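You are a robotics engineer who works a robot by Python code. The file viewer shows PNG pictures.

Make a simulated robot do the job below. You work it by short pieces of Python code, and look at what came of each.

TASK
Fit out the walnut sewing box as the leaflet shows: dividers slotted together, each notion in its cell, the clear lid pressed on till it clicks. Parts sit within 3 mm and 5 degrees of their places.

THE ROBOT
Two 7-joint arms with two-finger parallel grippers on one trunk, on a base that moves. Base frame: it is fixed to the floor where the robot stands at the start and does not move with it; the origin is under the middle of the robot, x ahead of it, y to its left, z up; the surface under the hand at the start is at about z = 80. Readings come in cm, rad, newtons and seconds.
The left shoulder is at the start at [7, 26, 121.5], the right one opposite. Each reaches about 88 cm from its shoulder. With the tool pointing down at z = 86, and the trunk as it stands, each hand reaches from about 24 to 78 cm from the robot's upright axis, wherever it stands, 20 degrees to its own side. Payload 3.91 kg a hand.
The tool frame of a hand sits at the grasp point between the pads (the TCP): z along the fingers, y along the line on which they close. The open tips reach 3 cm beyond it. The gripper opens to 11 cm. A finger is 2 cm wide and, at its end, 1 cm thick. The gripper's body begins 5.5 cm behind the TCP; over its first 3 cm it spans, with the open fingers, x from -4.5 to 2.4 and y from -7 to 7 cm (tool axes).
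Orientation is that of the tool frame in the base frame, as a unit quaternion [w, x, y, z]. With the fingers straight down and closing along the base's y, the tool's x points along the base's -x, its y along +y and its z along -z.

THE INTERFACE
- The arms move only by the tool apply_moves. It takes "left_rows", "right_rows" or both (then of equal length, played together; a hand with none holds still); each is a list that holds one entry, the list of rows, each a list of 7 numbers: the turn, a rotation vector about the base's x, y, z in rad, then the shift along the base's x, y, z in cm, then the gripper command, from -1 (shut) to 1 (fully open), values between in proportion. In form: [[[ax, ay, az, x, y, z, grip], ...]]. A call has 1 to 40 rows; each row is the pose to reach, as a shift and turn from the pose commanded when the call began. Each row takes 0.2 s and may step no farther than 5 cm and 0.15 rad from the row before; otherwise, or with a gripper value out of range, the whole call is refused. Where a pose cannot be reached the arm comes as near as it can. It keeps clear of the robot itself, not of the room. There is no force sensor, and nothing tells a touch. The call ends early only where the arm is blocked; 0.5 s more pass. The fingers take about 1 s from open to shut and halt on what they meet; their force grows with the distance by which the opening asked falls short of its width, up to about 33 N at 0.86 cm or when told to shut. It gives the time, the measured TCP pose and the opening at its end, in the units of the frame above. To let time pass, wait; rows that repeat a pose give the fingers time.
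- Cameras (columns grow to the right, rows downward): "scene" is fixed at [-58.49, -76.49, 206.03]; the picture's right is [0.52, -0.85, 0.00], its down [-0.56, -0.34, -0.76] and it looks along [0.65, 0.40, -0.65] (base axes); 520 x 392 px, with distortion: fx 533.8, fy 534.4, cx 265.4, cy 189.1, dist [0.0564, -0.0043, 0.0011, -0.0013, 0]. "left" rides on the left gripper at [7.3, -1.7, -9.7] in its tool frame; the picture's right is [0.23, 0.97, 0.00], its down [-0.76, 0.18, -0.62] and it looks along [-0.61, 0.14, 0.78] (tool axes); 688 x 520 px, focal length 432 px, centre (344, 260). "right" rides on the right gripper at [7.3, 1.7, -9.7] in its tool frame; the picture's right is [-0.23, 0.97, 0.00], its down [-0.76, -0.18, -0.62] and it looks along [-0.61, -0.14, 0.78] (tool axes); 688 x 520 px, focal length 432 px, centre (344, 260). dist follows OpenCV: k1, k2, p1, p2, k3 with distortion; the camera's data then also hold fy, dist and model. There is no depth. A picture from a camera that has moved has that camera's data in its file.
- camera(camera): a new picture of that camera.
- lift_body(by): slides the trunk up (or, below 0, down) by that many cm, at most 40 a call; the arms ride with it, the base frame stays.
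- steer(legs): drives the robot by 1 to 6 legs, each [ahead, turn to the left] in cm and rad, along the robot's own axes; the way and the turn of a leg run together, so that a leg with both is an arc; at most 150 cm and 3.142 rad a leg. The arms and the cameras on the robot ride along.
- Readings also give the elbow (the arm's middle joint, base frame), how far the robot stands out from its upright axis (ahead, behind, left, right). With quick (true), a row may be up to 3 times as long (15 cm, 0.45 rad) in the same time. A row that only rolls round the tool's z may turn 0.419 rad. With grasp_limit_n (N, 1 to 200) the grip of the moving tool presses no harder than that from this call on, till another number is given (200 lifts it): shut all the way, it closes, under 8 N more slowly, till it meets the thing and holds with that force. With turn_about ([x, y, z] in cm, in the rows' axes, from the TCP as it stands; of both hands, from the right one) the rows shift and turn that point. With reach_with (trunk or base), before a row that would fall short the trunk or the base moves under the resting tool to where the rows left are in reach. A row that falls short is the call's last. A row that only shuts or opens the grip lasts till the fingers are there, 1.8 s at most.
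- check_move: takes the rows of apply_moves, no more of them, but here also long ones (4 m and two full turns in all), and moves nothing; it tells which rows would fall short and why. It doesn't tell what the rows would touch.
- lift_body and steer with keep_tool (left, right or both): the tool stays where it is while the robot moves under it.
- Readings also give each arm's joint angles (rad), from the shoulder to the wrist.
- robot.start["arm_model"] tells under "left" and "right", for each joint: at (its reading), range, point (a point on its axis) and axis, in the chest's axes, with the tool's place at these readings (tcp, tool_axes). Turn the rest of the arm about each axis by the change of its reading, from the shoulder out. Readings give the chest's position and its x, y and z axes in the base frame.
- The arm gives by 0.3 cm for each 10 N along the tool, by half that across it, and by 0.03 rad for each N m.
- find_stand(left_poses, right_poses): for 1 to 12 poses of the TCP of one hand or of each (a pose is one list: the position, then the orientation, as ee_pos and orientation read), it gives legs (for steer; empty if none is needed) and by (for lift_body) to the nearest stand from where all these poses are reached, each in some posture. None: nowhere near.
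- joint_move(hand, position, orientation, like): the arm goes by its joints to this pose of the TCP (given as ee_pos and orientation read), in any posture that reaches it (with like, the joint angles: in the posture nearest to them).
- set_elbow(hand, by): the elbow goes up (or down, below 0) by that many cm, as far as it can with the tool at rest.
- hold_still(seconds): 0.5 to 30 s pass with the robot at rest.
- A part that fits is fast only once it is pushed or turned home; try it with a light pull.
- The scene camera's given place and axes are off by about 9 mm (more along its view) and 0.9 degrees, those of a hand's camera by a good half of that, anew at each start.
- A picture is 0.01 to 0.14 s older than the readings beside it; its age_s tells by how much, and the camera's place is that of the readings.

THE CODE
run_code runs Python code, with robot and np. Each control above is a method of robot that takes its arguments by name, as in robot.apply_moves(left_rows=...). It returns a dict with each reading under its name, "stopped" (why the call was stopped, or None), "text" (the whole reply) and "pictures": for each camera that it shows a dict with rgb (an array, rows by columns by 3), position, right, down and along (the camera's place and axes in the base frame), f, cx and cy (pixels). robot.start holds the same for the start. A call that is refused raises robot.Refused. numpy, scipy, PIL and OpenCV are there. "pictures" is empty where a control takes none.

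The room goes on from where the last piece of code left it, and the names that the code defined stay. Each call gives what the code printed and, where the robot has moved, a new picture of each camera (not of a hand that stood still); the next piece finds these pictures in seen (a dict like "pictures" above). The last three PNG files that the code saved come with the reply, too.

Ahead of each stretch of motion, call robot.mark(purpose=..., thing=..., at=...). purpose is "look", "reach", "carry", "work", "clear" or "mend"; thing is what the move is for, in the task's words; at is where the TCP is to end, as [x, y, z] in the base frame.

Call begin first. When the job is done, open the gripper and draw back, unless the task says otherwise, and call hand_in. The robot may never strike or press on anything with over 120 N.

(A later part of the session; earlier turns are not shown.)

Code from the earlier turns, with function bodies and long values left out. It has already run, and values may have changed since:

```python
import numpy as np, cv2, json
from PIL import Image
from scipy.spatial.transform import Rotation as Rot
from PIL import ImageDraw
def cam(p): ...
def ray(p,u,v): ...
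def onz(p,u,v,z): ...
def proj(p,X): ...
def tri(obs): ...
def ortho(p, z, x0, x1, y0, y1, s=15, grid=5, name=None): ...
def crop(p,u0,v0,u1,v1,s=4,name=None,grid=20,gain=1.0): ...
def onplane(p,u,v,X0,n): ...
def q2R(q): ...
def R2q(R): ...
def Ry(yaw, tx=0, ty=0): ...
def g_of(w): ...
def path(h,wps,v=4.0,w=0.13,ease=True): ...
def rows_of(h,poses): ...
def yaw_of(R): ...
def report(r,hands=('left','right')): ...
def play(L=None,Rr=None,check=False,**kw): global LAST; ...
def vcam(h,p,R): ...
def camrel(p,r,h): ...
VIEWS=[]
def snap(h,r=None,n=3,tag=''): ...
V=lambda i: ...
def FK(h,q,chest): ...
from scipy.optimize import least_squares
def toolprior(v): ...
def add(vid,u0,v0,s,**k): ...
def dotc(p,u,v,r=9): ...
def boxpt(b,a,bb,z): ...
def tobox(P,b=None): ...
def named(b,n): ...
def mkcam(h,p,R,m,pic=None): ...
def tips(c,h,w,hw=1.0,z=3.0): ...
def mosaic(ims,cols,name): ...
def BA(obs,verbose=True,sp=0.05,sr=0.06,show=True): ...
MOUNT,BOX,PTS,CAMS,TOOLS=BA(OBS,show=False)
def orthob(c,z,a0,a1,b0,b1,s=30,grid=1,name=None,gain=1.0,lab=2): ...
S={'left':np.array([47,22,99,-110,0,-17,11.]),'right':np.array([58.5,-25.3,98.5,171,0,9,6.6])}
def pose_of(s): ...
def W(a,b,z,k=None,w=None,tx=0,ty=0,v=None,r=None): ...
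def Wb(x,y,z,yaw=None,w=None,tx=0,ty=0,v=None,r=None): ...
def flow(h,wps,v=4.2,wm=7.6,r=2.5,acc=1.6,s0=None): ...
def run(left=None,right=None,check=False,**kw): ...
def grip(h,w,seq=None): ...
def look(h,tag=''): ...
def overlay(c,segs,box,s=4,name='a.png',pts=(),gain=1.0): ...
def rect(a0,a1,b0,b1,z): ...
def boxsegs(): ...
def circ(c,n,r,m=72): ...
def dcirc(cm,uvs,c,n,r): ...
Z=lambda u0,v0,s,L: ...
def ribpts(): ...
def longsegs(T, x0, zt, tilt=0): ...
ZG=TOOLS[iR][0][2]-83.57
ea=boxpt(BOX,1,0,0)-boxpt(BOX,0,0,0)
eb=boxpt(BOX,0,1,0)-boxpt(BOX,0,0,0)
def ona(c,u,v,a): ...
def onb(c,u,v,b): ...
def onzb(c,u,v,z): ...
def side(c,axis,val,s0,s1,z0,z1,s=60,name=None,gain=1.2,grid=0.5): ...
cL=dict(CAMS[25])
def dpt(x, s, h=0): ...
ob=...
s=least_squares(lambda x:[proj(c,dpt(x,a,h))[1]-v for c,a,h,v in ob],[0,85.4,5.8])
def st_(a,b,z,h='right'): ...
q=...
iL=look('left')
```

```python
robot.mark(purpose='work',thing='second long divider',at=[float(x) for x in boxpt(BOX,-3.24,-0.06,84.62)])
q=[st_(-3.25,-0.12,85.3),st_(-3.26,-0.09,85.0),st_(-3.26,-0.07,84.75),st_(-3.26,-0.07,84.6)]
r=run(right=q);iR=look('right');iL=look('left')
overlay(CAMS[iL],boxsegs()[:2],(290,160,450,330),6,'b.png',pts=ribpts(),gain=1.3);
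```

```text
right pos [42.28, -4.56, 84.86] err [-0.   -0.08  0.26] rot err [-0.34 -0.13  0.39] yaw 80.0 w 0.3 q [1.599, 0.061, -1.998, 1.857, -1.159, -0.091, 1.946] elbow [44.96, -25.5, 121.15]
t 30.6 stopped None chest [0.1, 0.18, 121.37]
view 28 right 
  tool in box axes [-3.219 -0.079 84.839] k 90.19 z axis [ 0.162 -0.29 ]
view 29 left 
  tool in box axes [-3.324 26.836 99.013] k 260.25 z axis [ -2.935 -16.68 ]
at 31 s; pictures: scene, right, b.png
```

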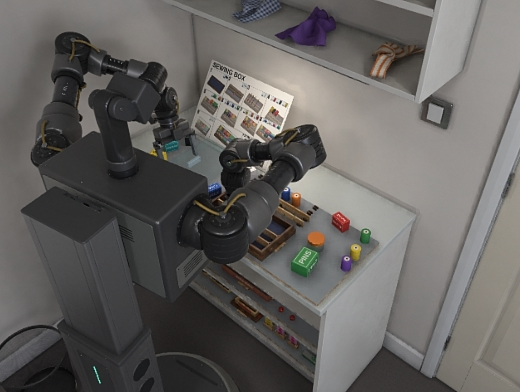

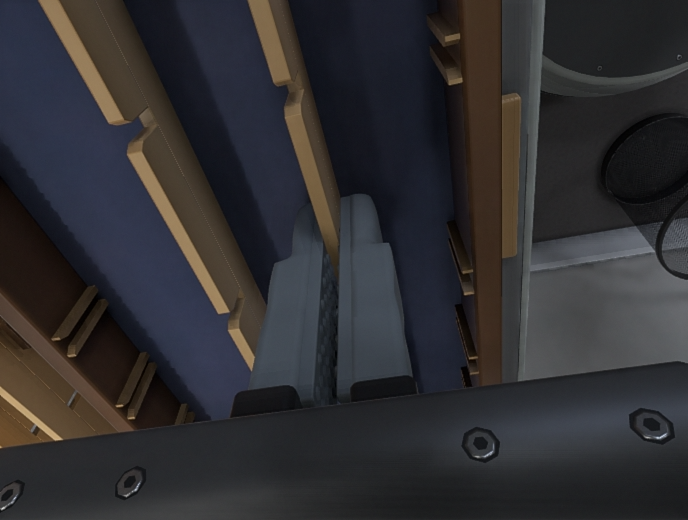

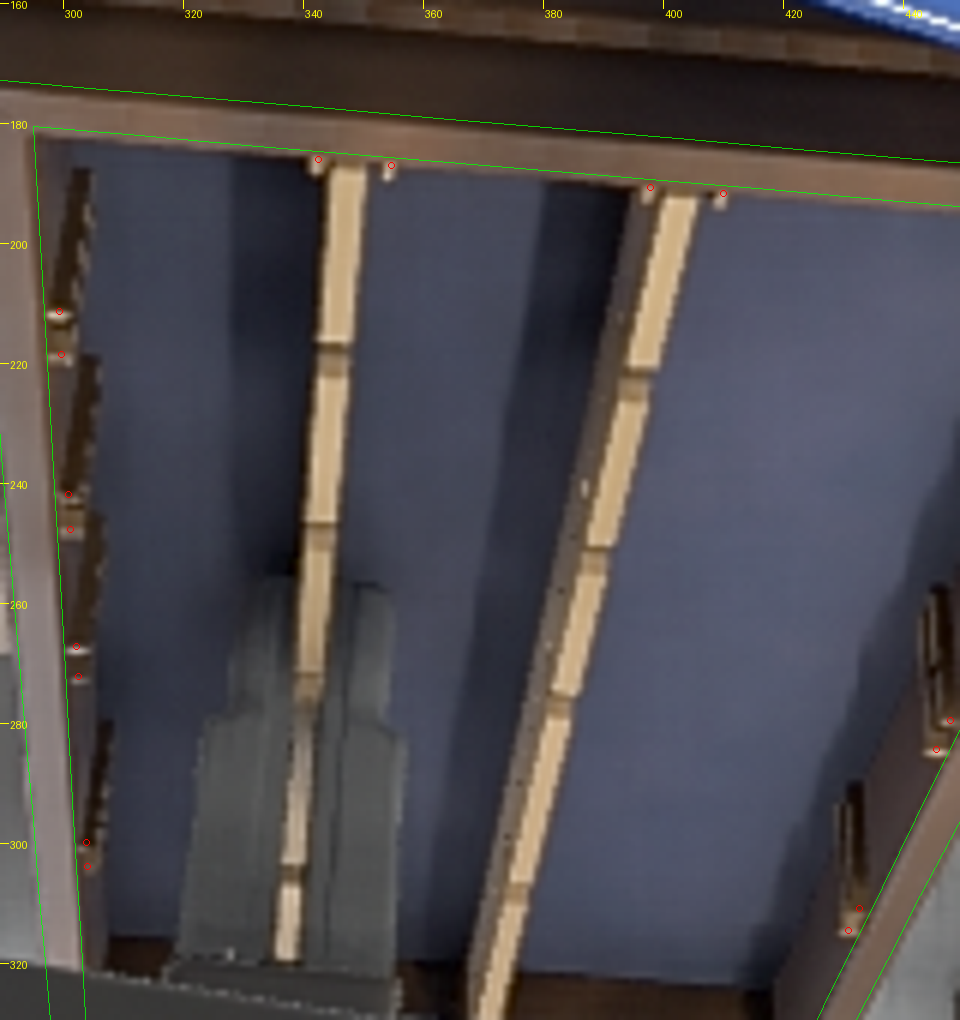

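```python
robot.mark(purpose='clear',thing='second long divider',at=[float(x) for x in boxpt(BOX,-3.25,-0.07,89)])
r=run(right=grip('right',1.6))
q=flow('right',[W(-3.25,-0.07,91,v=2.5,r=2),W(15.28,-7.2,91,89.8,1.4,r=1),W(15.28,-7.2,89.5,v=2)])
robot.mark(purpose='reach',thing='cross divider',at=[float(x) for x in boxpt(BOX,15.28,-7.2,85.3)])
r=run(right=q);iR=look('right');iL=look('left')
orthob(CAMS[iR],83.56,6,24,-14,4,60,1,'a.png')
side(CAMS[iR],'a',15.08,1,-13,80.5,84,100,'b.png');
```

```text
right pos [42.39, -4.57, 84.56] err [ 0.11 -0.09 -0.04] rot err [ 0.09  0.07 -0.18] yaw 79.4 w 1.6 q [1.593, 0.066, -1.997, 1.855, -1.154, -0.089, 1.946] elbow [44.74, -25.79, 120.8]
t 31.2 stopped None chest [0.15, 0.15, 121.36]
right pos [59.36, -14.91, 89.4] err [ 0.09 -0.14 -0.1 ] rot err [-0.09 -0.07  0.07] yaw 79.7 w 1.4 q [1.696, 0.208, -2.07, 1.344, -1.136, 0.222, 1.335] elbow [44.67, -30.99, 125.03]
t 33.5 stopped None chest [0.14, -0.12, 121.63]
view 30 right 
  tool in box axes [15.372 -7.297 89.425] k 89.82 z axis [ 0.01  -0.145]
view 31 left 
  tool in box axes [-3.275 26.757 98.986] k 260.26 z axis [ -2.928 -16.678]
at 33 s; pictures: scene, right, a.png, b.png
```

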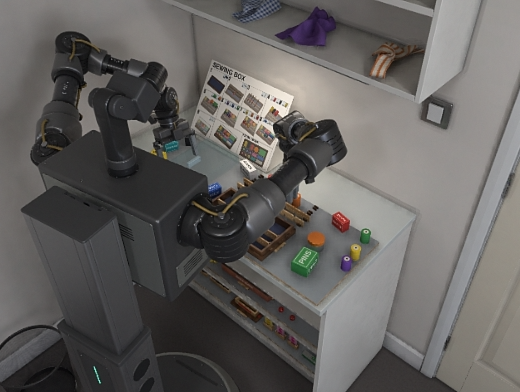

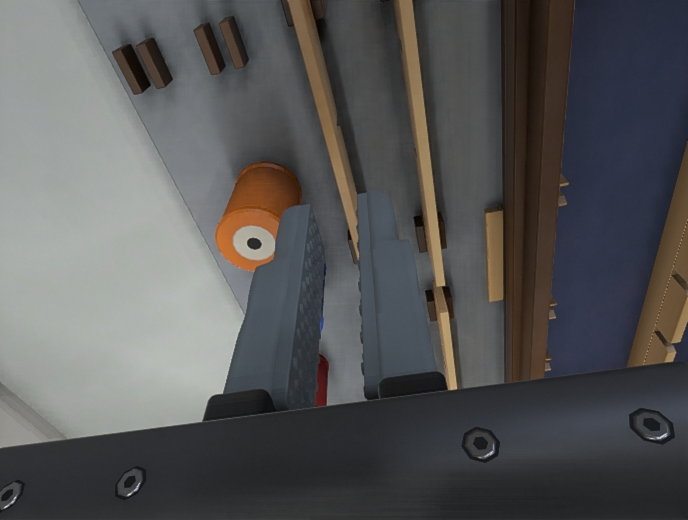

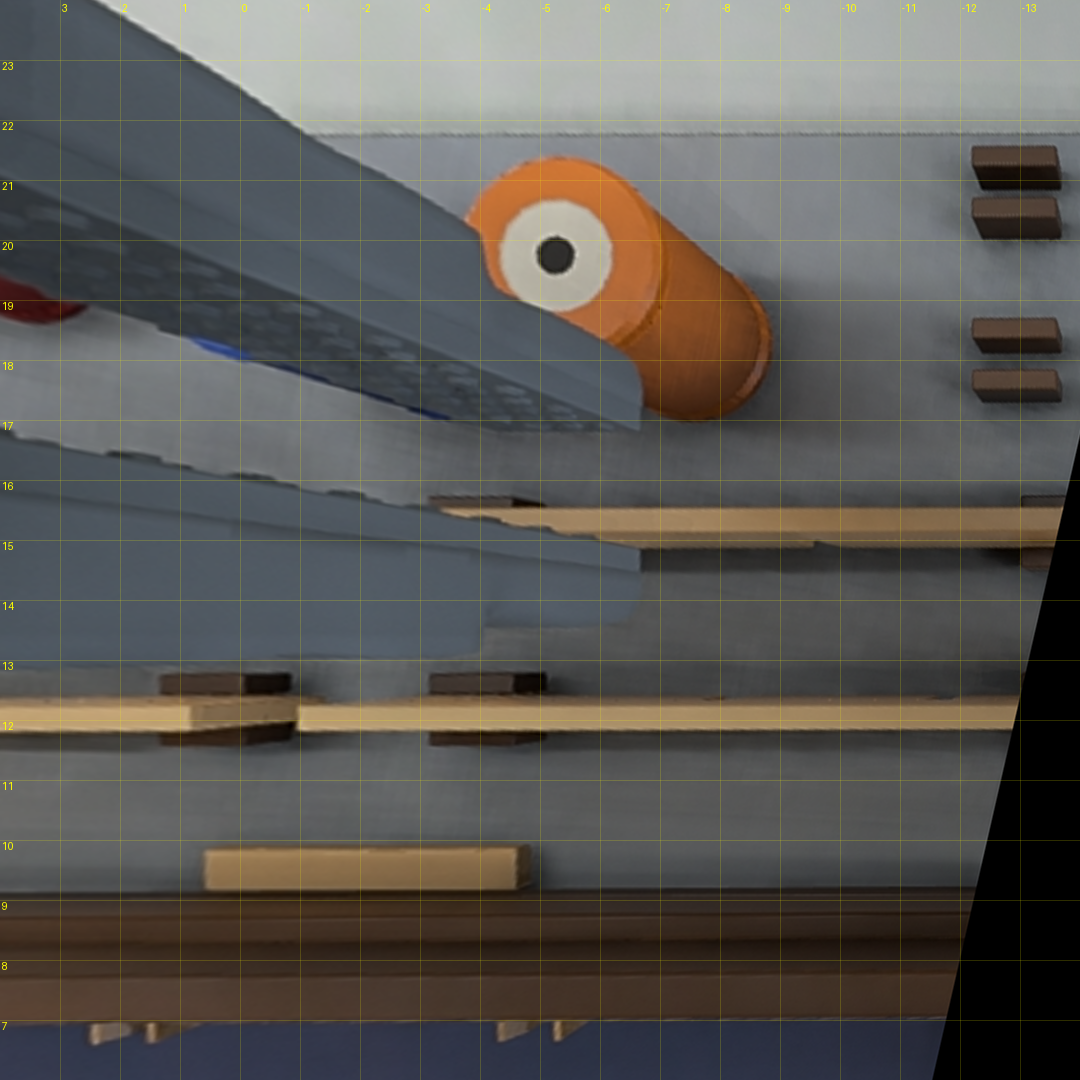

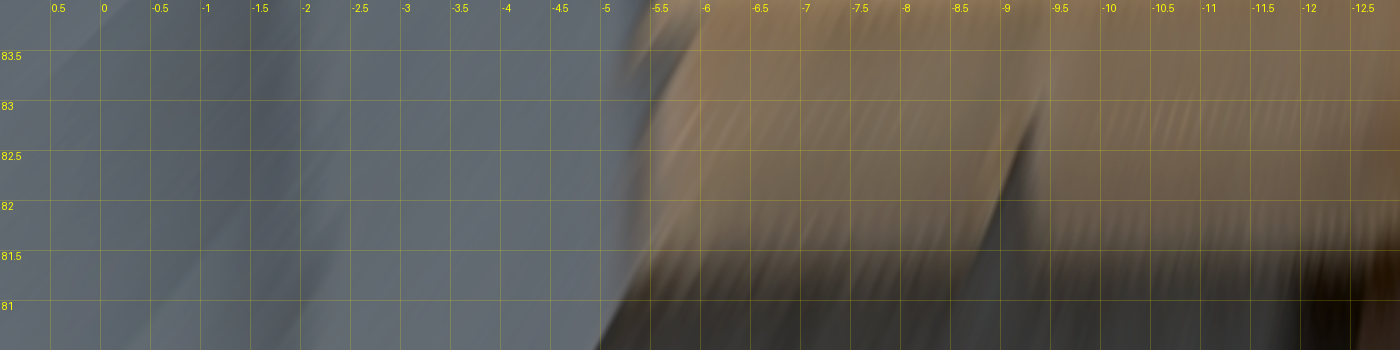

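```python
q=flow('right',[W(15.25,-7.15,85.3,89.9,v=1.8)])
r=run(right=q);iR=look('right')
r=run(right=grip('right',0));iG=look('right')
def crosssegs(T,x0,zt,tilt=0):
    # x0: tool x of the divider's middle; long span toward tool +x
    p,R=T;f=lambda x,y,z:p+R.apply([x0+x,y,zt+z+tilt*x]);o=[];Lh=7.08
    for y in(-.2,.2):
        l=[f(-Lh,y,0),f(Lh,y,0),f(Lh,y,2.35),f(Lh-.2,y,2.6)]
        for a in(0.844,-3.239):l+=[f(a+.42,y,2.6),f(a+.22,y,2.35),f(a+.22,y,1.3),f(a-.22,y,1.3),f(a-.22,y,2.35),f(a-.42,y,2.6)]
        o.append(l+[f(-Lh+.2,y,2.6),f(-Lh,y,2.35),f(-Lh,y,0)])
    return o
tb=tobox(TOOLS[iG][0]);X0=tb[1]-(-7.995);ZG=tb[2]-83.56;print(X0,ZG)
```

```text
right pos [59.38, -14.84, 85.22] err [ 0.13 -0.13 -0.08] rot err [-0.16  0.01  0.29] yaw 80.0 w 1.4 q [1.628, 0.185, -2.121, 1.292, -1.065, 0.195, 1.316] elbow [44.59, -30.4, 122.27]
t 34.7 stopped None chest [0.06, 0.08, 121.89]
view 32 right 
  tool in box axes [15.34  -7.21  85.274] k 90.20 z axis [ 0.036 -0.194]
right pos [59.39, -14.84, 85.17] err [ 0.14 -0.13 -0.13] rot err [-0.16  0.01  0.29] yaw 80.0 w 0.34 q [1.627, 0.185, -2.122, 1.29, -1.065, 0.195, 1.314] elbow [44.59, -30.4, 122.27]
t 35.3 stopped None chest [0.06, 0.08, 121.89]
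view 33 right 
  tool in box axes [15.354 -7.225 85.234] k 90.21 z axis [ 0.036 -0.217]
0.7702783020624082 1.6742737488764021
at 35 s; pictures: scene, right
```

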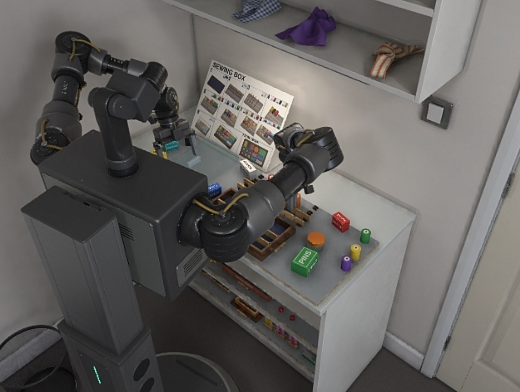

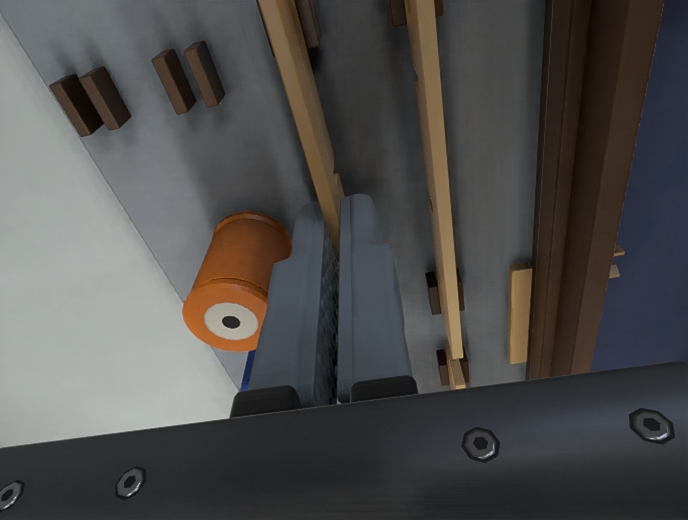

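```python
q=flow('right',[W(15.25,-7.15,91.2,v=2.2,r=1.5),W(-X0,BOX['b4'],91.0,179.8,r=1.0),W(-X0,BOX['b4'],89.2,v=1.5)])
robot.mark(purpose='carry',thing='cross divider',at=[float(x) for x in boxpt(BOX,-X0,BOX['b4'],85.8)])
r=run(right=q);iR=look('right');iL=look('left')
sg=crosssegs(TOOLS[iR],X0,ZG)
overlay(CAMS[iR],boxsegs()[:2]+sg,(100,0,580,400),3,'a.png',pts=ribpts())
overlay(CAMS[iL],boxsegs()[:2]+sg,(285,270,465,350),8,'b.png',pts=ribpts(),gain=1.3);
```

```text
right pos [43.77, -9.79, 89.19] err [-0.08  0.07 -0.01] rot err [-0.   -0.    0.38] yaw 170.0 w 0.32 q [1.82, 0.15, -2.173, 1.984, -0.96, 0.014, 0.368] elbow [44.32, -29.31, 129.09]
t 39.1 stopped None chest [0.04, -0.03, 121.54]
view 34 right 
  tool in box axes [-0.818 -5.056 89.188] k 180.11 z axis [0.049 0.038]
view 35 left 
  tool in box axes [-3.284 26.761 98.998] k 260.24 z axis [ -2.942 -16.686]
at 39 s; pictures: scene, right, a.png, b.png
```

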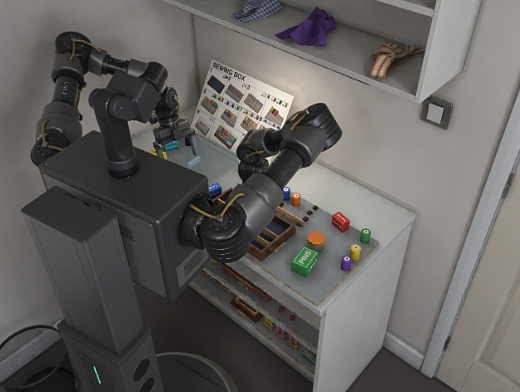

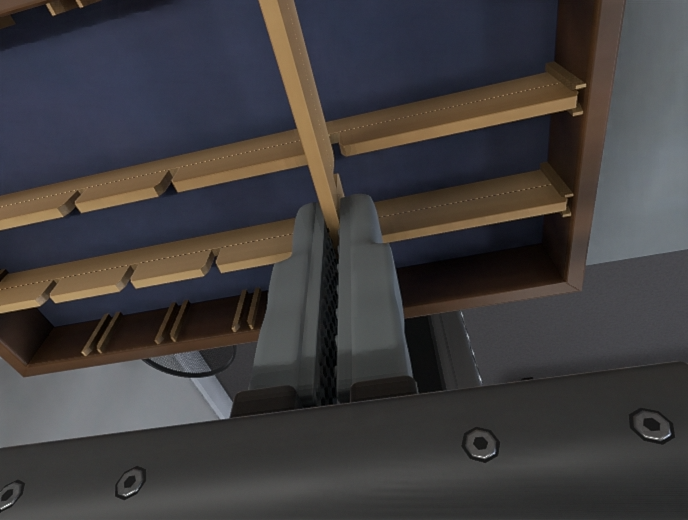

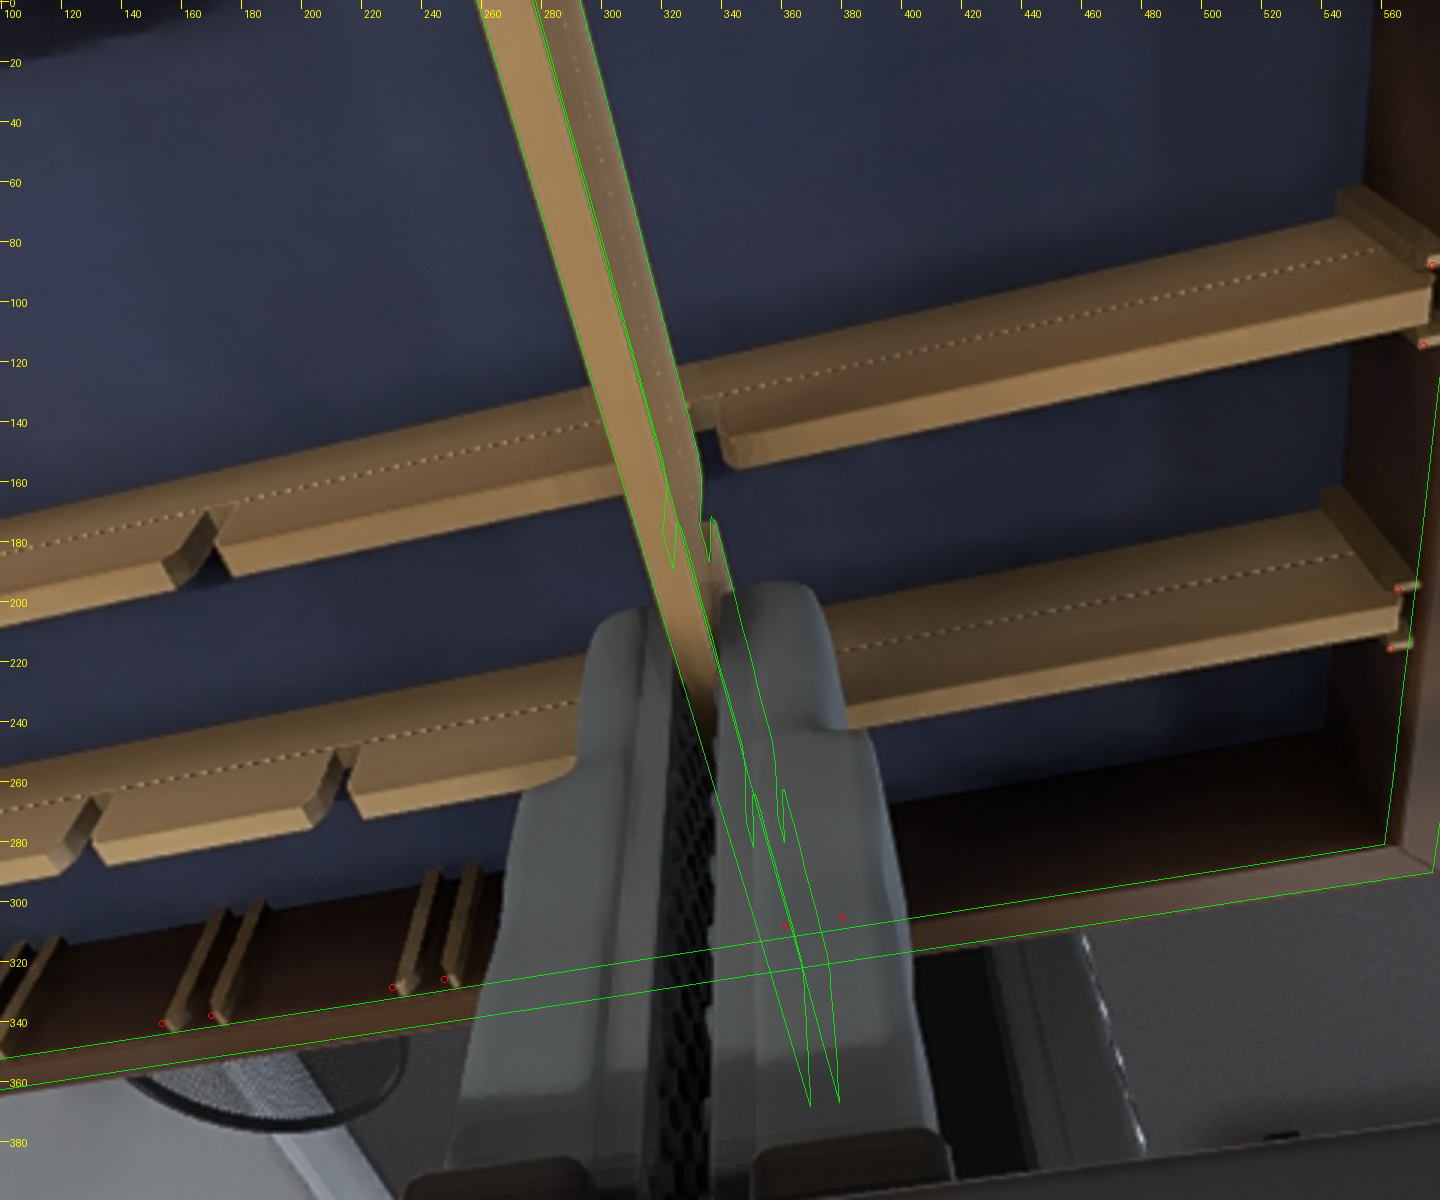

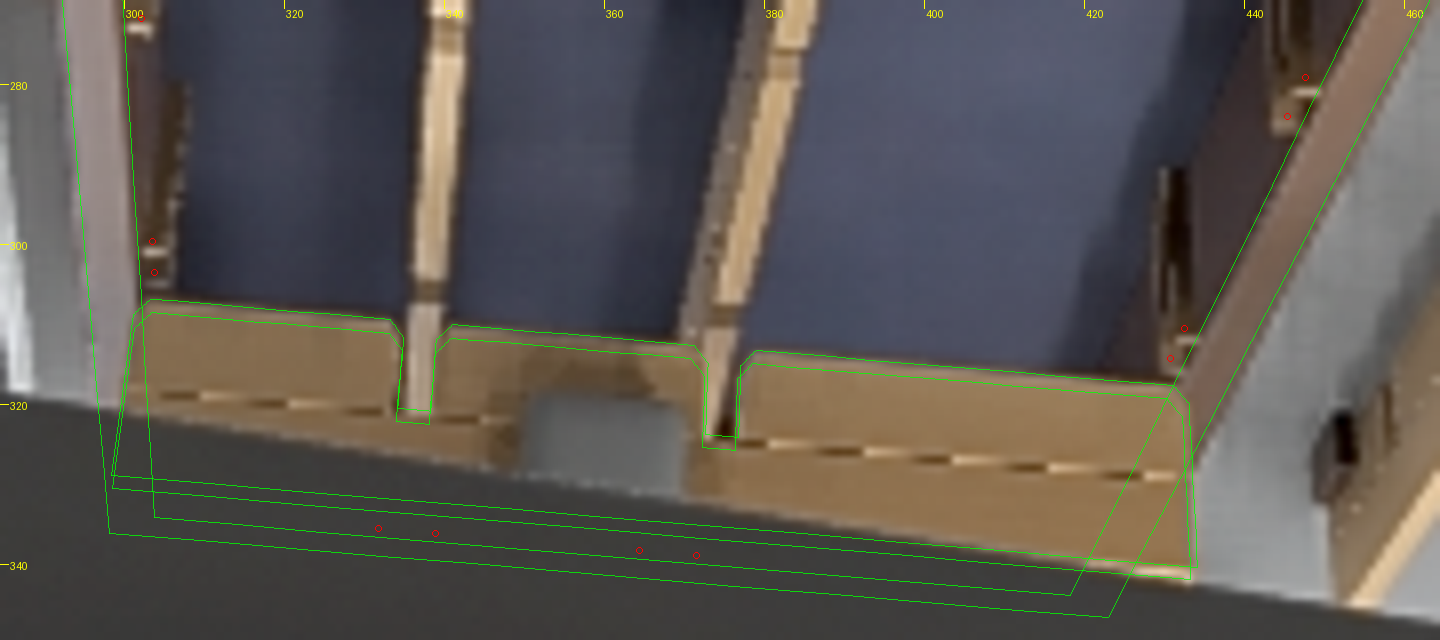

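```python
from scipy.ndimage import map_coordinates, gaussian_filter
BX=dict(BOX)   # the box's present pose; BOX stays the table frame
def occl(h,T,w,cpos,P,extra=()):
    """True where the line camera->P passes through finger/body boxes of hand at pose T"""
    p,R=T;o=R.inv().apply(cpos-p);Q=R.inv().apply(P-p);d=Q-o;m=np.zeros(len(P),bool)
    bx=[([-4.7,-7.2,-9],[2.6,7.2,-5.3])]
    for sg in(-1,1):
        ys=sorted([sg*(w/2-.15),sg*(w/2+1.25)]);bx.append(([-1.2,ys[0],-6],[1.2,ys[1],3.2]))
        ys=sorted([sg*(w/2-.15),sg*(w/2+1.7)]);bx.append(([-1.2,ys[0],-6],[1.2,ys[1],0.6]))
    for lo,hi in list(bx)+list(extra):
        t0=(np.array(lo)-o)/d;t1=(np.array(hi)-o)/d;a=np.minimum(t0,t1).max(1);b=np.maximum(t0,t1).min(1);m|=(a<b)&(a<1)&(b>0)
    return m
def edge_obs(c,P,Dn,rng=4.0,thr=3.0):
    """P points on edges, Dn edge directions. returns found pixel, normal, ok"""
    im=gaussian_filter(c['rgb'].astype(float),(0.6,0.6,0));uv=proj(c,P);t=proj(c,P+Dn*0.05)-uv;t/=np.linalg.norm(t,axis=1,keepdims=True)+1e-9;n=np.c_[-t[:,1],t[:,0]]
    ss=np.arange(-rng-1,rng+1.01,0.25);pr=0
    for al in(-2,-1,0,1,2):
        g=uv[:,None]+n[:,None]*ss[None,:,None]+t[:,None]*al
        pr=pr+np.stack([map_coordinates(im[...,k],[g[...,1],g[...,0]],order=1,mode='nearest') for k in range(3)],-1)/5
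    G=np.linalg.norm(pr[:,4:]-pr[:,:-4],axis=2);sm=ss[2:-2];k=(G*np.exp(-(sm/(rng*1.2))**2/2)).argmax(1);ok=(k>1)&(k<len(sm)-2);k=np.clip(k,2,len(sm)-3);ii=np.arange(len(P))
    a,b,d=G[ii,k-2],G[ii,k],G[ii,k+2];off=sm[k]+0.5*np.clip(0.5*(a-d)/(a-2*b+d-1e-9),-1,1)
    ok&=(b>thr)&(uv[:,0]>6)&(uv[:,0]<681)&(uv[:,1]>6)&(uv[:,1]<513)
    return uv+n*off[:,None],n,ok
def rim_pts():
    b=BOX;P=[];D=[]
    for e in(0,b['t']):
        for sg in(-1,1):
            for s in np.arange(-b['B']+.3,b['B'],0.4):P.append([sg*(b['A']+e),s,b['zt']]);D.append([0,1,0])
            for s in np.arange(-b['A']+.3,b['A'],0.25):P.append([s,sg*(b['B']+e),b['zt']]);D.append([1,0,0])
    return np.array(P),np.array(D,float)
def b2w(b,P,vec=False):
    R=Rot.from_euler('z',b['yaw'],degrees=True);return R.apply(P)+(0 if vec else np.array([b['x'],b['y'],0]))
def refine(ids,extra={},show=False,sb=0.15,update=True,rngs=(5,2.5)):
    P,Dn=rim_pts();T0={i:toolprior(VIEWS[i]) for i in ids};x=np.zeros(3+6*len(ids));b0=dict(BX)
    def un(x):
        b=dict(b0);b['x']+=x[0];b['y']+=x[1];b['yaw']+=x[2]
        T={i:(T0[i][0]+d[:3],Rot.from_rotvec(np.radians(d[3:]))*T0[i][1]) for i,d in zip(ids,x[3:].reshape(-1,6))}
        return b,T,{i:mkcam(VIEWS[i]['h'],*T[i],MOUNT[VIEWS[i]['h']],V(i)) for i in ids}
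    for rng in rngs:
        b,T,C=un(x);E={}
        for i in ids:
            Pw=b2w(b,P);uv,n,ok=edge_obs(C[i],Pw,b2w(b,Dn,1),rng)
            for j in ids: ok&=~occl(VIEWS[j]['h'],T[j],VIEWS[j]['w'],C[i]['position'],Pw,extra.get(j,()))
            E[i]=(uv[ok],n[ok],P[ok])
        def res(x):
            b,T,C=un(x)
            return np.concatenate([((proj(C[i],b2w(b,E[i][2]))-E[i][0])*E[i][1]).sum(1)/0.8 for i in ids]+[x[:3]/[sb,sb,sb*3],(x[3:].reshape(-1,6)/([.05]*3+[.06]*3)).ravel()])
        s=least_squares(res,x,loss='cauchy',f_scale=1.5);x=s.x
    b,T,C=un(x);o=0
    for i in ids:
        n=len(E[i][0]);r=s.fun[o:o+n]*.8;o+=n;TOOLS[i]=T[i];CAMS[i]=C[i]
        print(' view',i,'n',n,'n(b)',int((np.abs(np.abs(E[i][2][:,1])-BOX['B']-.36)<.4).sum()),'med|r| %.2f'%np.median(np.abs(r)) if n else '','tool in box',tobox(T[i][0],b),'k %.2f'%((yaw_of(T[i][1])-b['yaw']+90)%360-90),'corr',x[3:].reshape(-1,6)[ids.index(i)].round(2))
    print(' box moved',tobox([b['x'],b['y'],0])[:2],'yaw %.2f'%(b['yaw']-BOX['yaw']))
    if update:BX.update(b)
    return E
def rectb(b,a0,a1,b0,b1,z): return [boxpt(b,a,bb,z) for a,bb in[(a0,b0),(a1,b0),(a1,b1),(a0,b1),(a0,b0)]]
def boxsegs(): return [rectb(BX,-BX['A']-e,BX['A']+e,-BX['B']-e,BX['B']+e,BX['zt']) for e in(0,BX['t'])]
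def ribpts(): return [named(BX,'r'+w+str(k)+s) for w,ks in(('L',(1,2)),('R',(1,2)),('N',(1,2,3,4)),('F',(1,2,3,4))) for k in ks for s in'pm']
def WX(a,b,z,k=None,w=None,tx=0,ty=0,v=None,r=None):
    p=boxpt(BX,a,b,z);return dict(s=[*p,None if k is None else BX['yaw']+k,tx,ty,w],v=v,r=r)
refine([3,6,7,8],update=False,sb=1);refine([22,23],update=False)
HELD=[([X0-7.3,-.4,ZG-.2],[X0+7.3,.4,ZG+2.8])]
refine([iR,iL],{iR:HELD})
sg=crosssegs(TOOLS[iR],X0,ZG)
overlay(CAMS[iR],boxsegs()+sg,(0,0,640,400),2,'a.png',pts=ribpts())
overlay(CAMS[iL],boxsegs()+sg,(280,160,520,350),6,'b.png',pts=ribpts(),gain=1.3);
```

```text
view 3 n 311 n(b) 203 med|r| 0.28 tool in box [  4.616 -17.533 108.648] k 91.12 corr [-0.   -0.   -0.36  0.44 -0.   -0.05]
 view 6 n 0 n(b) 0  tool in box [ 10.789 -17.434 103.013] k 136.31 corr [ 0.  0.  0. -0. -0. -0.]
 view 7 n 280 n(b) 114 med|r| 0.19 tool in box [-3.306 26.594 98.764] k 260.16 corr [-0.03 -0.14 -0.19  0.03  0.03  0.02]
 view 8 n 173 n(b) 98 med|r| 0.16 tool in box [ 16.426 -17.716  98.454] k 181.33 corr [ 0.03  0.05  0.    0.02 -0.01 -0.02]
 box moved [-0.039  0.04 ] yaw 0.06
 view 22 n 147 n(b) 0 med|r| 0.17 tool in box [-3.193 -0.121 88.674] k 89.87 corr [ 0.   -0.   -0.14 -0.01 -0.   -0.05]
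 view 23 n 280 n(b) 114 med|r| 0.18 tool in box [-3.255 26.669 98.808] k 260.17 corr [-0.   -0.01 -0.17  0.02  0.    0.04]
 box moved [-0.027  0.099] yaw 0.11
 view 34 n 186 n(b) 91 med|r| 0.68 tool in box [-0.797 -4.864 89.235] k 180.07 corr [ 0.01  0.18  0.05 -0.04 -0.55  0.03]
 view 35 n 277 n(b) 114 med|r| 0.16 tool in box [-3.206 26.75  98.757] k 260.15 corr [-0.   -0.03 -0.24  0.02 -0.   -0.03]
 box moved [-0.047 -0.016] yaw 0.06
at 39 s; pictures: a.png, b.png
```

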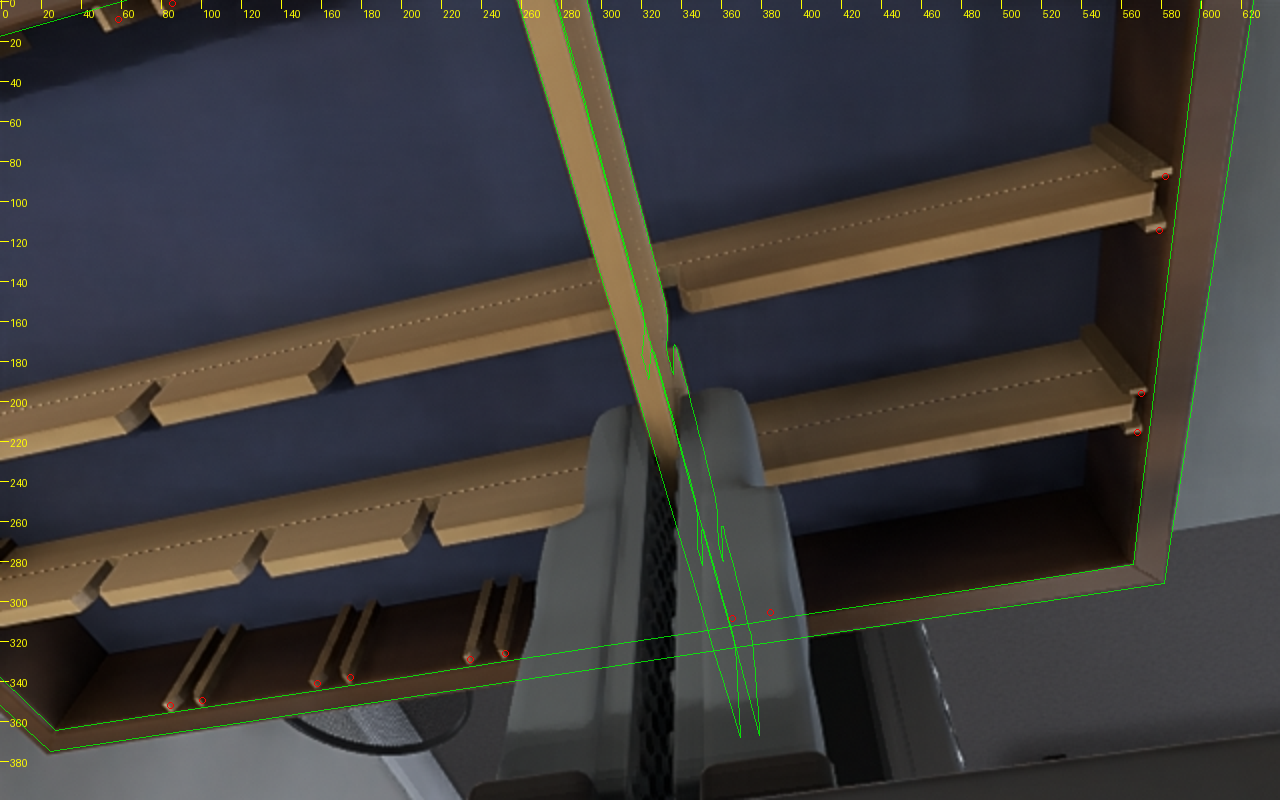

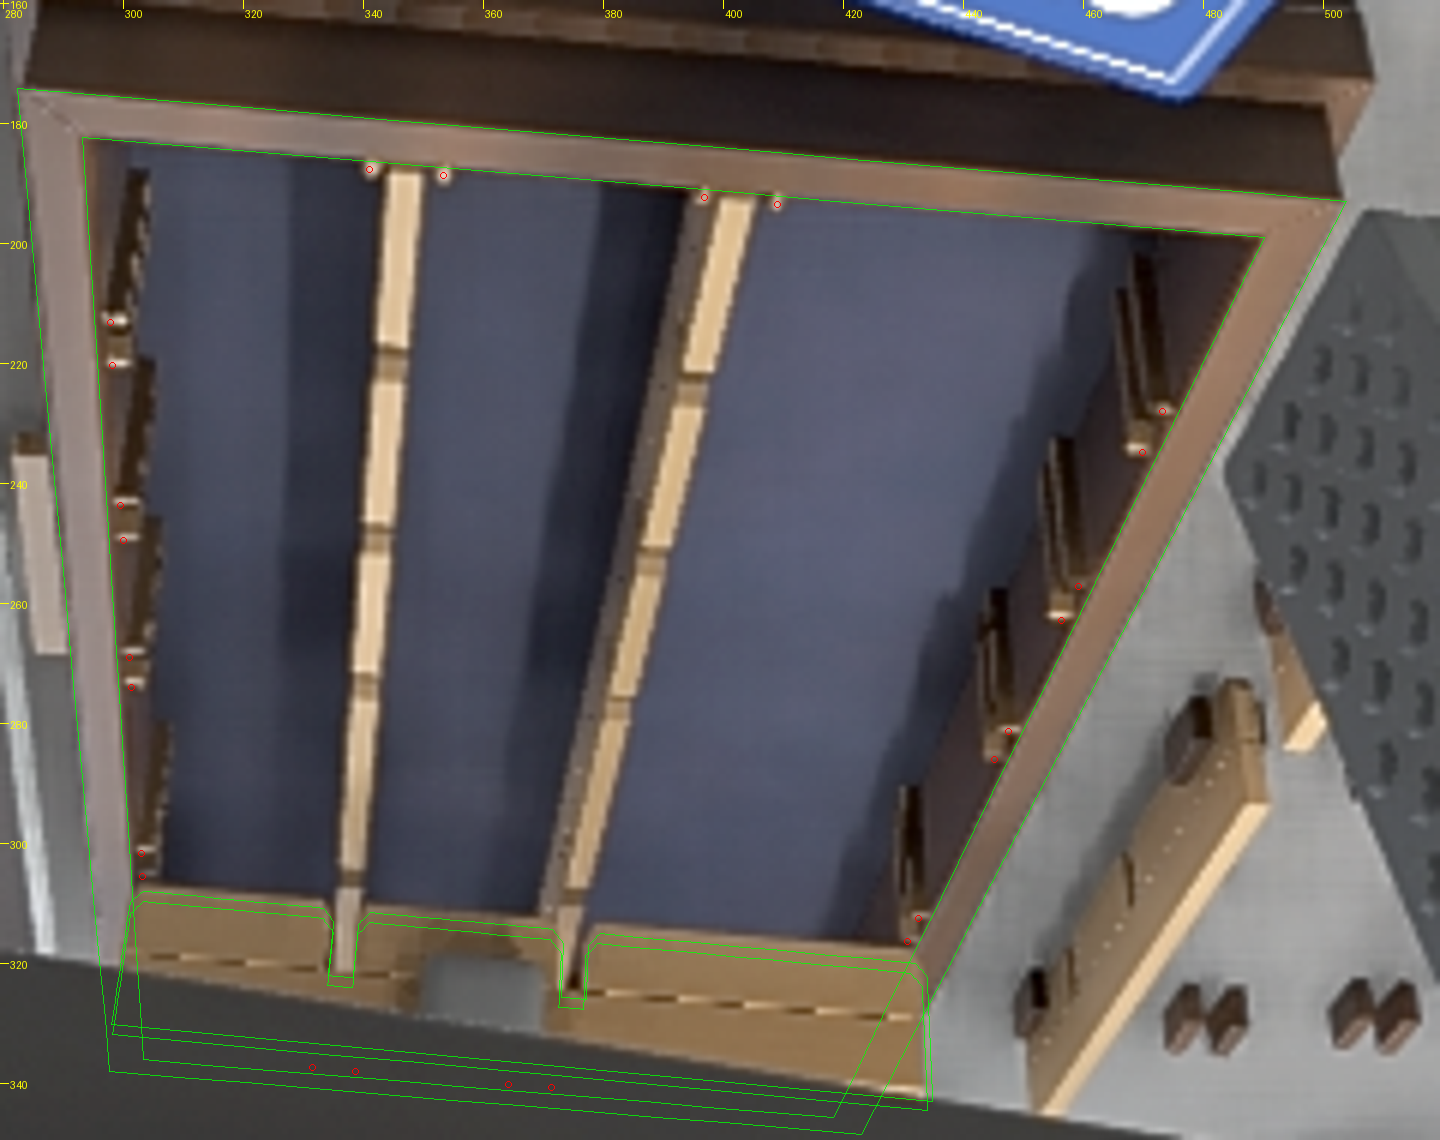

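```python
RIM=dict(A=BOX['A'],B=BOX['B'],tA=BOX['t'],tB=BOX['t'],zt=BOX['zt'])
def rim_idx():
    L=[]
    for e in(0,1):
        for sg in(-1,1):
            L+=[(0,e,sg,s) for s in np.arange(-13.2,13.3,0.4)]+[(1,e,sg,s) for s in np.arange(-6.8,6.9,0.25)]
    return np.array(L)
RI=rim_idx()
def rimP(I,m):
    ax,e,sg,s=I.T;return np.c_[np.where(ax==0,sg*(m['A']+e*m['tA']),s),np.where(ax==0,s,sg*(m['B']+e*m['tB'])),np.full(len(I),m['zt'])]
def refine(ids,extra={},same=True,sb=0.15,update=True,rngs=(5,2.5),dims=False,b0=None,quiet=False):
    Dn=np.c_[RI[:,0]==1,RI[:,0]==0,0*RI[:,0]].astype(float);T0={i:toolprior(VIEWS[i]) for i in ids};x=np.zeros(8+6*len(ids));b0=dict(b0 or BX)
    def un(x):
        b=dict(b0);b['x']+=x[0];b['y']+=x[1];b['yaw']+=x[2];m={k:RIM[k]+d for k,d in zip(RIM,x[3:8])}
        T={i:(T0[i][0]+d[:3],Rot.from_rotvec(np.radians(d[3:]))*T0[i][1]) for i,d in zip(ids,x[8:].reshape(-1,6))}
        return b,m,T,{i:mkcam(VIEWS[i]['h'],*T[i],MOUNT[VIEWS[i]['h']],V(i)) for i in ids}
    for rng in rngs:
        b,m,T,C=un(x);E={}
        for i in ids:
            Pw=b2w(b,rimP(RI,m));uv,n,ok=edge_obs(C[i],Pw,b2w(b,Dn,1),rng)
            for j in (ids if same else [i]): ok&=~occl(VIEWS[j]['h'],T[j],VIEWS[j]['w'],C[i]['position'],Pw,extra.get(j,()))
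            E[i]=(uv[ok],n[ok],RI[ok])
        def res(x):
            b,m,T,C=un(x);rr=[((proj(C[i],b2w(b,rimP(E[i][2],m)))-E[i][0])*E[i][1]).sum(1) for i in ids]
            rr=np.concatenate(rr);rr=np.sign(rr)*0.6*np.sqrt(np.log1p((rr/0.6)**2))
            return np.concatenate([rr/1.0,x[:3]/[sb,sb,sb*3],x[3:8]/(0.2 if dims else 1e-4),(x[8:].reshape(-1,6)/([.05]*3+[.06]*3)).ravel()])
        s=least_squares(res,x);x=s.x
    b,m,T,C=un(x);o=0
    for i in ids:
        n=len(E[i][0]);r=s.fun[o:o+n];o+=n;I=E[i][2]
        if update:TOOLS[i]=T[i];CAMS[i]=C[i]
        if not quiet:print(' view',i,'n',n,'n(b)',int(I[:,0].sum()),'med|r| %.2f'%np.median(np.abs(r)) if n else '','tool in box',tobox(T[i][0],b),'k %.2f'%((yaw_of(T[i][1])-b['yaw']+90)%360-90),'corr',x[8:].reshape(-1,6)[ids.index(i)].round(2))
    print(' box moved',tobox([b['x'],b['y'],0])[:2],'yaw %.2f'%(b['yaw']-BOX['yaw']),{k:round(float(v),3) for k,v in m.items()} if dims else '')
    if update:BX.update(b)
    return m
m=refine([3,5,6,7,8,9,12,13,18,19,22],same=False,update=False,sb=1,dims=True,b0=BOX);RIM.update(m)
refine([22,23],update=False,b0=BOX);refine([30,31],update=False,b0=BOX)
BX=dict(BOX);refine([iR,iL],{iR:HELD})
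sg=crosssegs(TOOLS[iR],X0,ZG)
overlay(CAMS[iR],boxsegs()+sg,(0,0,640,400),2,'a.png',pts=ribpts())
overlay(CAMS[iL],boxsegs()+sg,(280,160,520,350),6,'b.png',pts=ribpts(),gain=1.3);
```

```text
view 3 n 436 n(b) 213 med|r| 0.29 tool in box [  4.602 -17.414 108.954] k 91.19 corr [ 0.01  0.07 -0.05  0.01 -0.01 -0.  ]
 view 5 n 210 n(b) 86 med|r| 0.20 tool in box [  0.612  32.668 106.084] k -49.96 corr [-0.04  0.07  0.08 -0.02  0.03  0.  ]
 view 6 n 400 n(b) 169 med|r| 0.21 tool in box [ 10.809 -17.412 103.103] k 136.35 corr [ 0.03 -0.03  0.09  0.04  0.03  0.01]
 view 7 n 276 n(b) 110 med|r| 0.19 tool in box [-3.335 26.725 98.928] k 260.16 corr [-0.   -0.05 -0.03  0.02  0.01 -0.  ]
 view 8 n 168 n(b) 95 med|r| 0.14 tool in box [ 16.451 -17.69   98.447] k 181.34 corr [ 0.07  0.02 -0.    0.02 -0.02 -0.04]
 view 9 n 37 n(b) 0 med|r| 0.19 tool in box [  9.635 -18.936  85.187] k 180.47 corr [-0.    0.    0.01 -0.    0.   -0.  ]
 view 12 n 139 n(b) 0 med|r| 0.36 tool in box [ 0.778  0.016 89.335] k 90.23 corr [-0.03  0.01  0.03  0.01 -0.01  0.  ]
 view 13 n 277 n(b) 110 med|r| 0.18 tool in box [-3.308 26.786 99.009] k 260.26 corr [ 0.01 -0.05 -0.07  0.03  0.01  0.03]
 view 18 n 155 n(b) 103 med|r| 0.22 tool in box [  5.975 -31.832  94.022] k 180.18 corr [-0.04 -0.02 -0.    0.    0.05 -0.01]
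 view 19 n 274 n(b) 108 med|r| 0.20 tool in box [-3.282 26.74  98.972] k 260.22 corr [ 0.01 -0.01 -0.04  0.03 -0.   -0.  ]
 view 22 n 144 n(b) 0 med|r| 0.11 tool in box [-3.228 -0.023 88.79 ] k 89.96 corr [-0.02  0.   -0.02  0.02  0.01 -0.04]
 box moved [-0.012 -0.004] yaw 0.03 {'A': 7.223, 'B': 13.525, 'tA': 0.732, 'tB': 0.735, 'zt': 84.231}
 view 22 n 145 n(b) 0 med|r| 0.12 tool in box [-3.226 -0.016 88.787] k 89.92 corr [-0.01  0.   -0.03  0.01  0.01 -0.01]
 view 23 n 277 n(b) 110 med|r| 0.17 tool in box [-3.272 26.785 98.961] k 260.16 corr [ 0.01 -0.   -0.02  0.01  0.    0.02]
 box moved [-0.006 -0.007] yaw 0.10 
 view 30 n 80 n(b) 0 med|r| 0.21 tool in box [15.338 -7.255 89.438] k 89.53 corr [ 0.01 -0.    0.01 -0.01  0.01 -0.04]
 view 31 n 277 n(b) 110 med|r| 0.19 tool in box [-3.19  26.891 98.954] k 260.04 corr [-0.01  0.01 -0.03  0.02  0.02  0.02]
 box moved [ 0.016 -0.109] yaw 0.25 
 view 34 n 181 n(b) 87 med|r| 0.35 tool in box [-0.757 -4.871 89.211] k 179.94 corr [ 0.04  0.04  0.02  0.01 -0.01 -0.01]
 view 35 n 275 n(b) 110 med|r| 0.16 tool in box [-3.188 26.885 98.933] k 260.08 corr [-0.03 -0.02 -0.07  0.04  0.02 -0.01]
 box moved [-0.045 -0.141] yaw 0.16
at 39 s; pictures: a.png, b.png
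```

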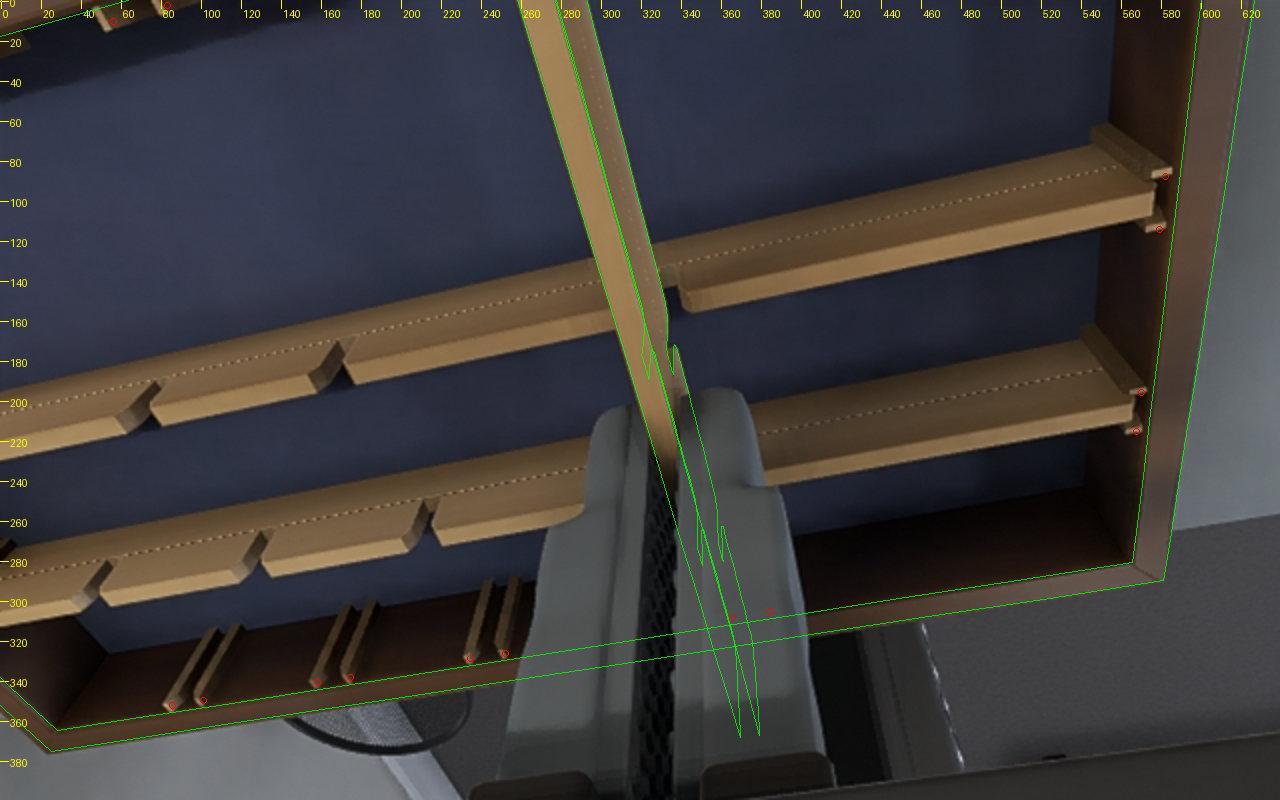

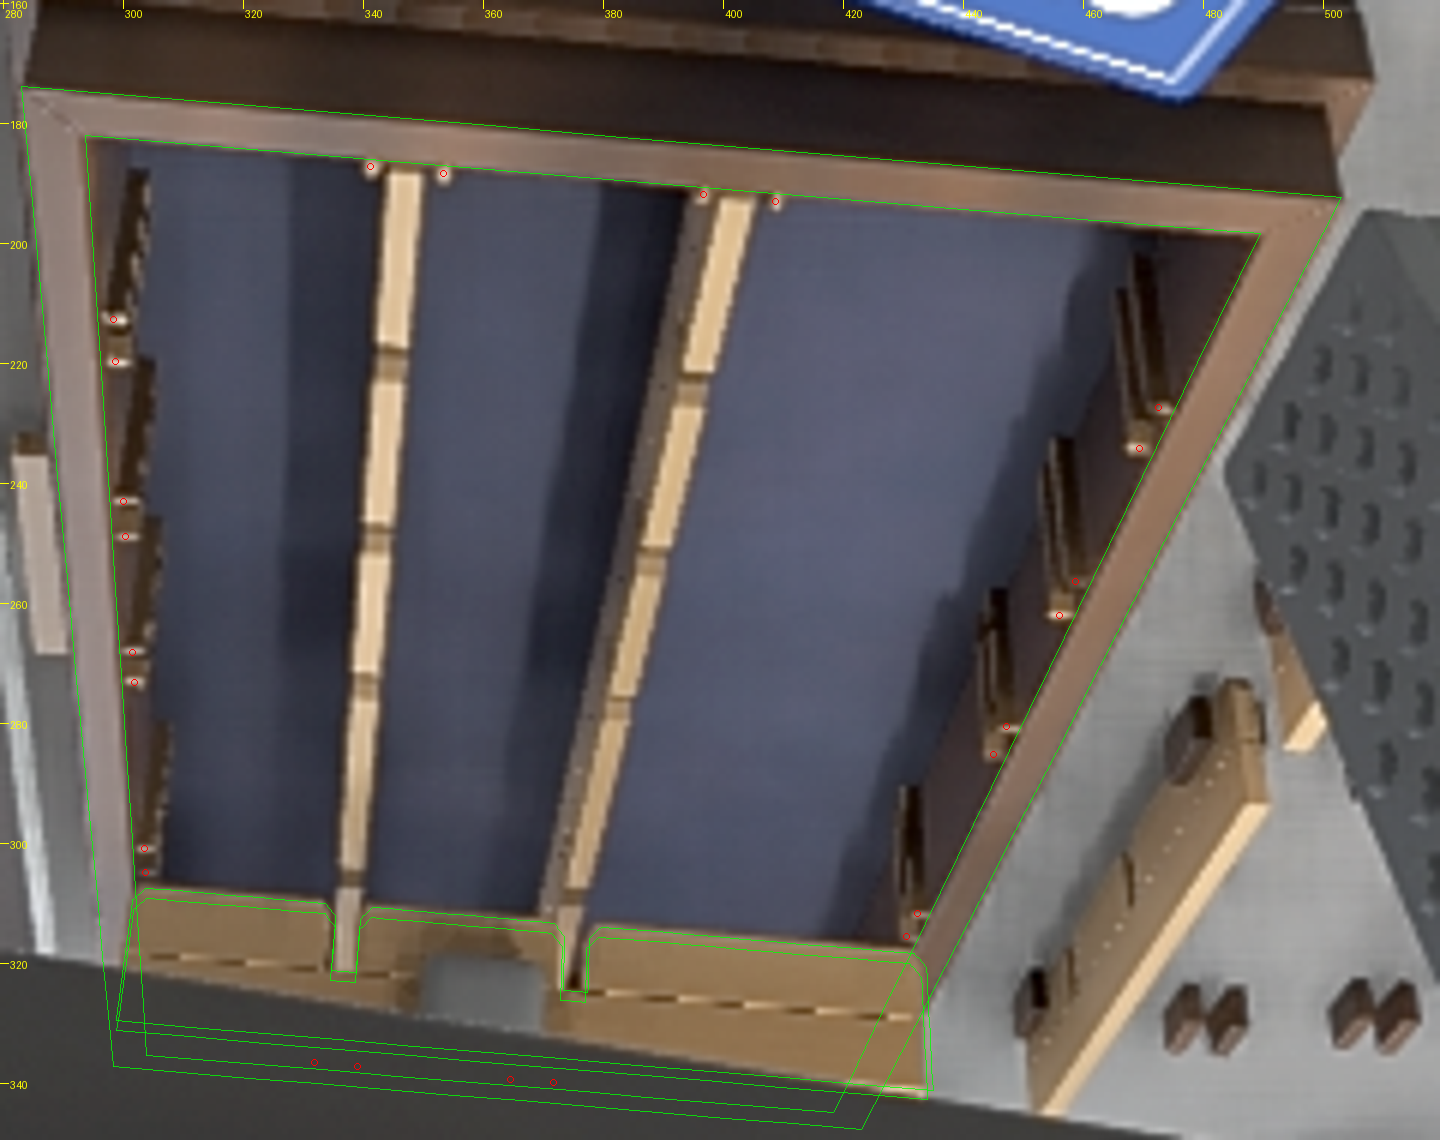

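```python
def aim(h,i,a,b,k=None):
    """command (box axes) that brings the tool of view i to (a,b,k), allowing for the arm's present offset"""
    p,R=TOOLS[i];t=tobox(p,BX);c=tobox(S[h][:3],BX);kk=S[h][3]-BX['yaw']
    if k is not None: kk+=((k-(yaw_of(R)-BX['yaw']))+180)%360-180
    return c[0]+a-t[0],c[1]+b-t[1],kk
a,b,k=aim('right',iR,-X0,BOX['b4'],180);print(a,b,k)
q=flow('right',[WX(a,b,88.75,k,v=0.8,r=0.1),WX(a,b,87.6,v=0.55,r=0.3),WX(a,b,85.6,v=0.8)])
r=run(right=q);iR=look('right');iL=look('left')
refine([iR,iL],{iR:HELD})
sg=crosssegs(TOOLS[iR],X0,ZG)
overlay(CAMS[iL],boxsegs()+sg,(285,270,465,350),8,'b.png',pts=ribpts(),gain=1.3);
```

```text
-0.7517429715126863 -5.163631275901964 179.70598990158373
right pos [43.78, -9.96, 85.78] err [-0.02  0.11  0.18] rot err [-0.01 -0.11  0.32] yaw 170.0 w 0.32 q [1.744, 0.143, -2.203, 1.939, -0.944, -0.045, 0.332] elbow [44.57, -28.96, 125.98]
t 40.6 stopped None chest [0.0, 0.08, 121.68]
view 36 right 
  tool in box axes [-0.8   -5.222 85.771] k 180.08 z axis [ 0.089 -0.015]
view 37 left 
  tool in box axes [-3.332 26.801 99.053] k 260.23 z axis [ -2.927 -16.69 ]
 view 36 n 126 n(b) 81 med|r| 0.55 tool in box [-0.769 -5.051 85.832] k 180.30 corr [-0.01  0.03  0.06  0.09 -0.02  0.06]
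 view 37 n 273 n(b) 109 med|r| 0.19 tool in box [-3.353 26.907 98.988] k 260.35 corr [ 0.01 -0.03 -0.07  0.04 -0.01 -0.04]
 box moved [-0.035 -0.144] yaw -0.15
at 41 s; pictures: scene, right, b.png
```

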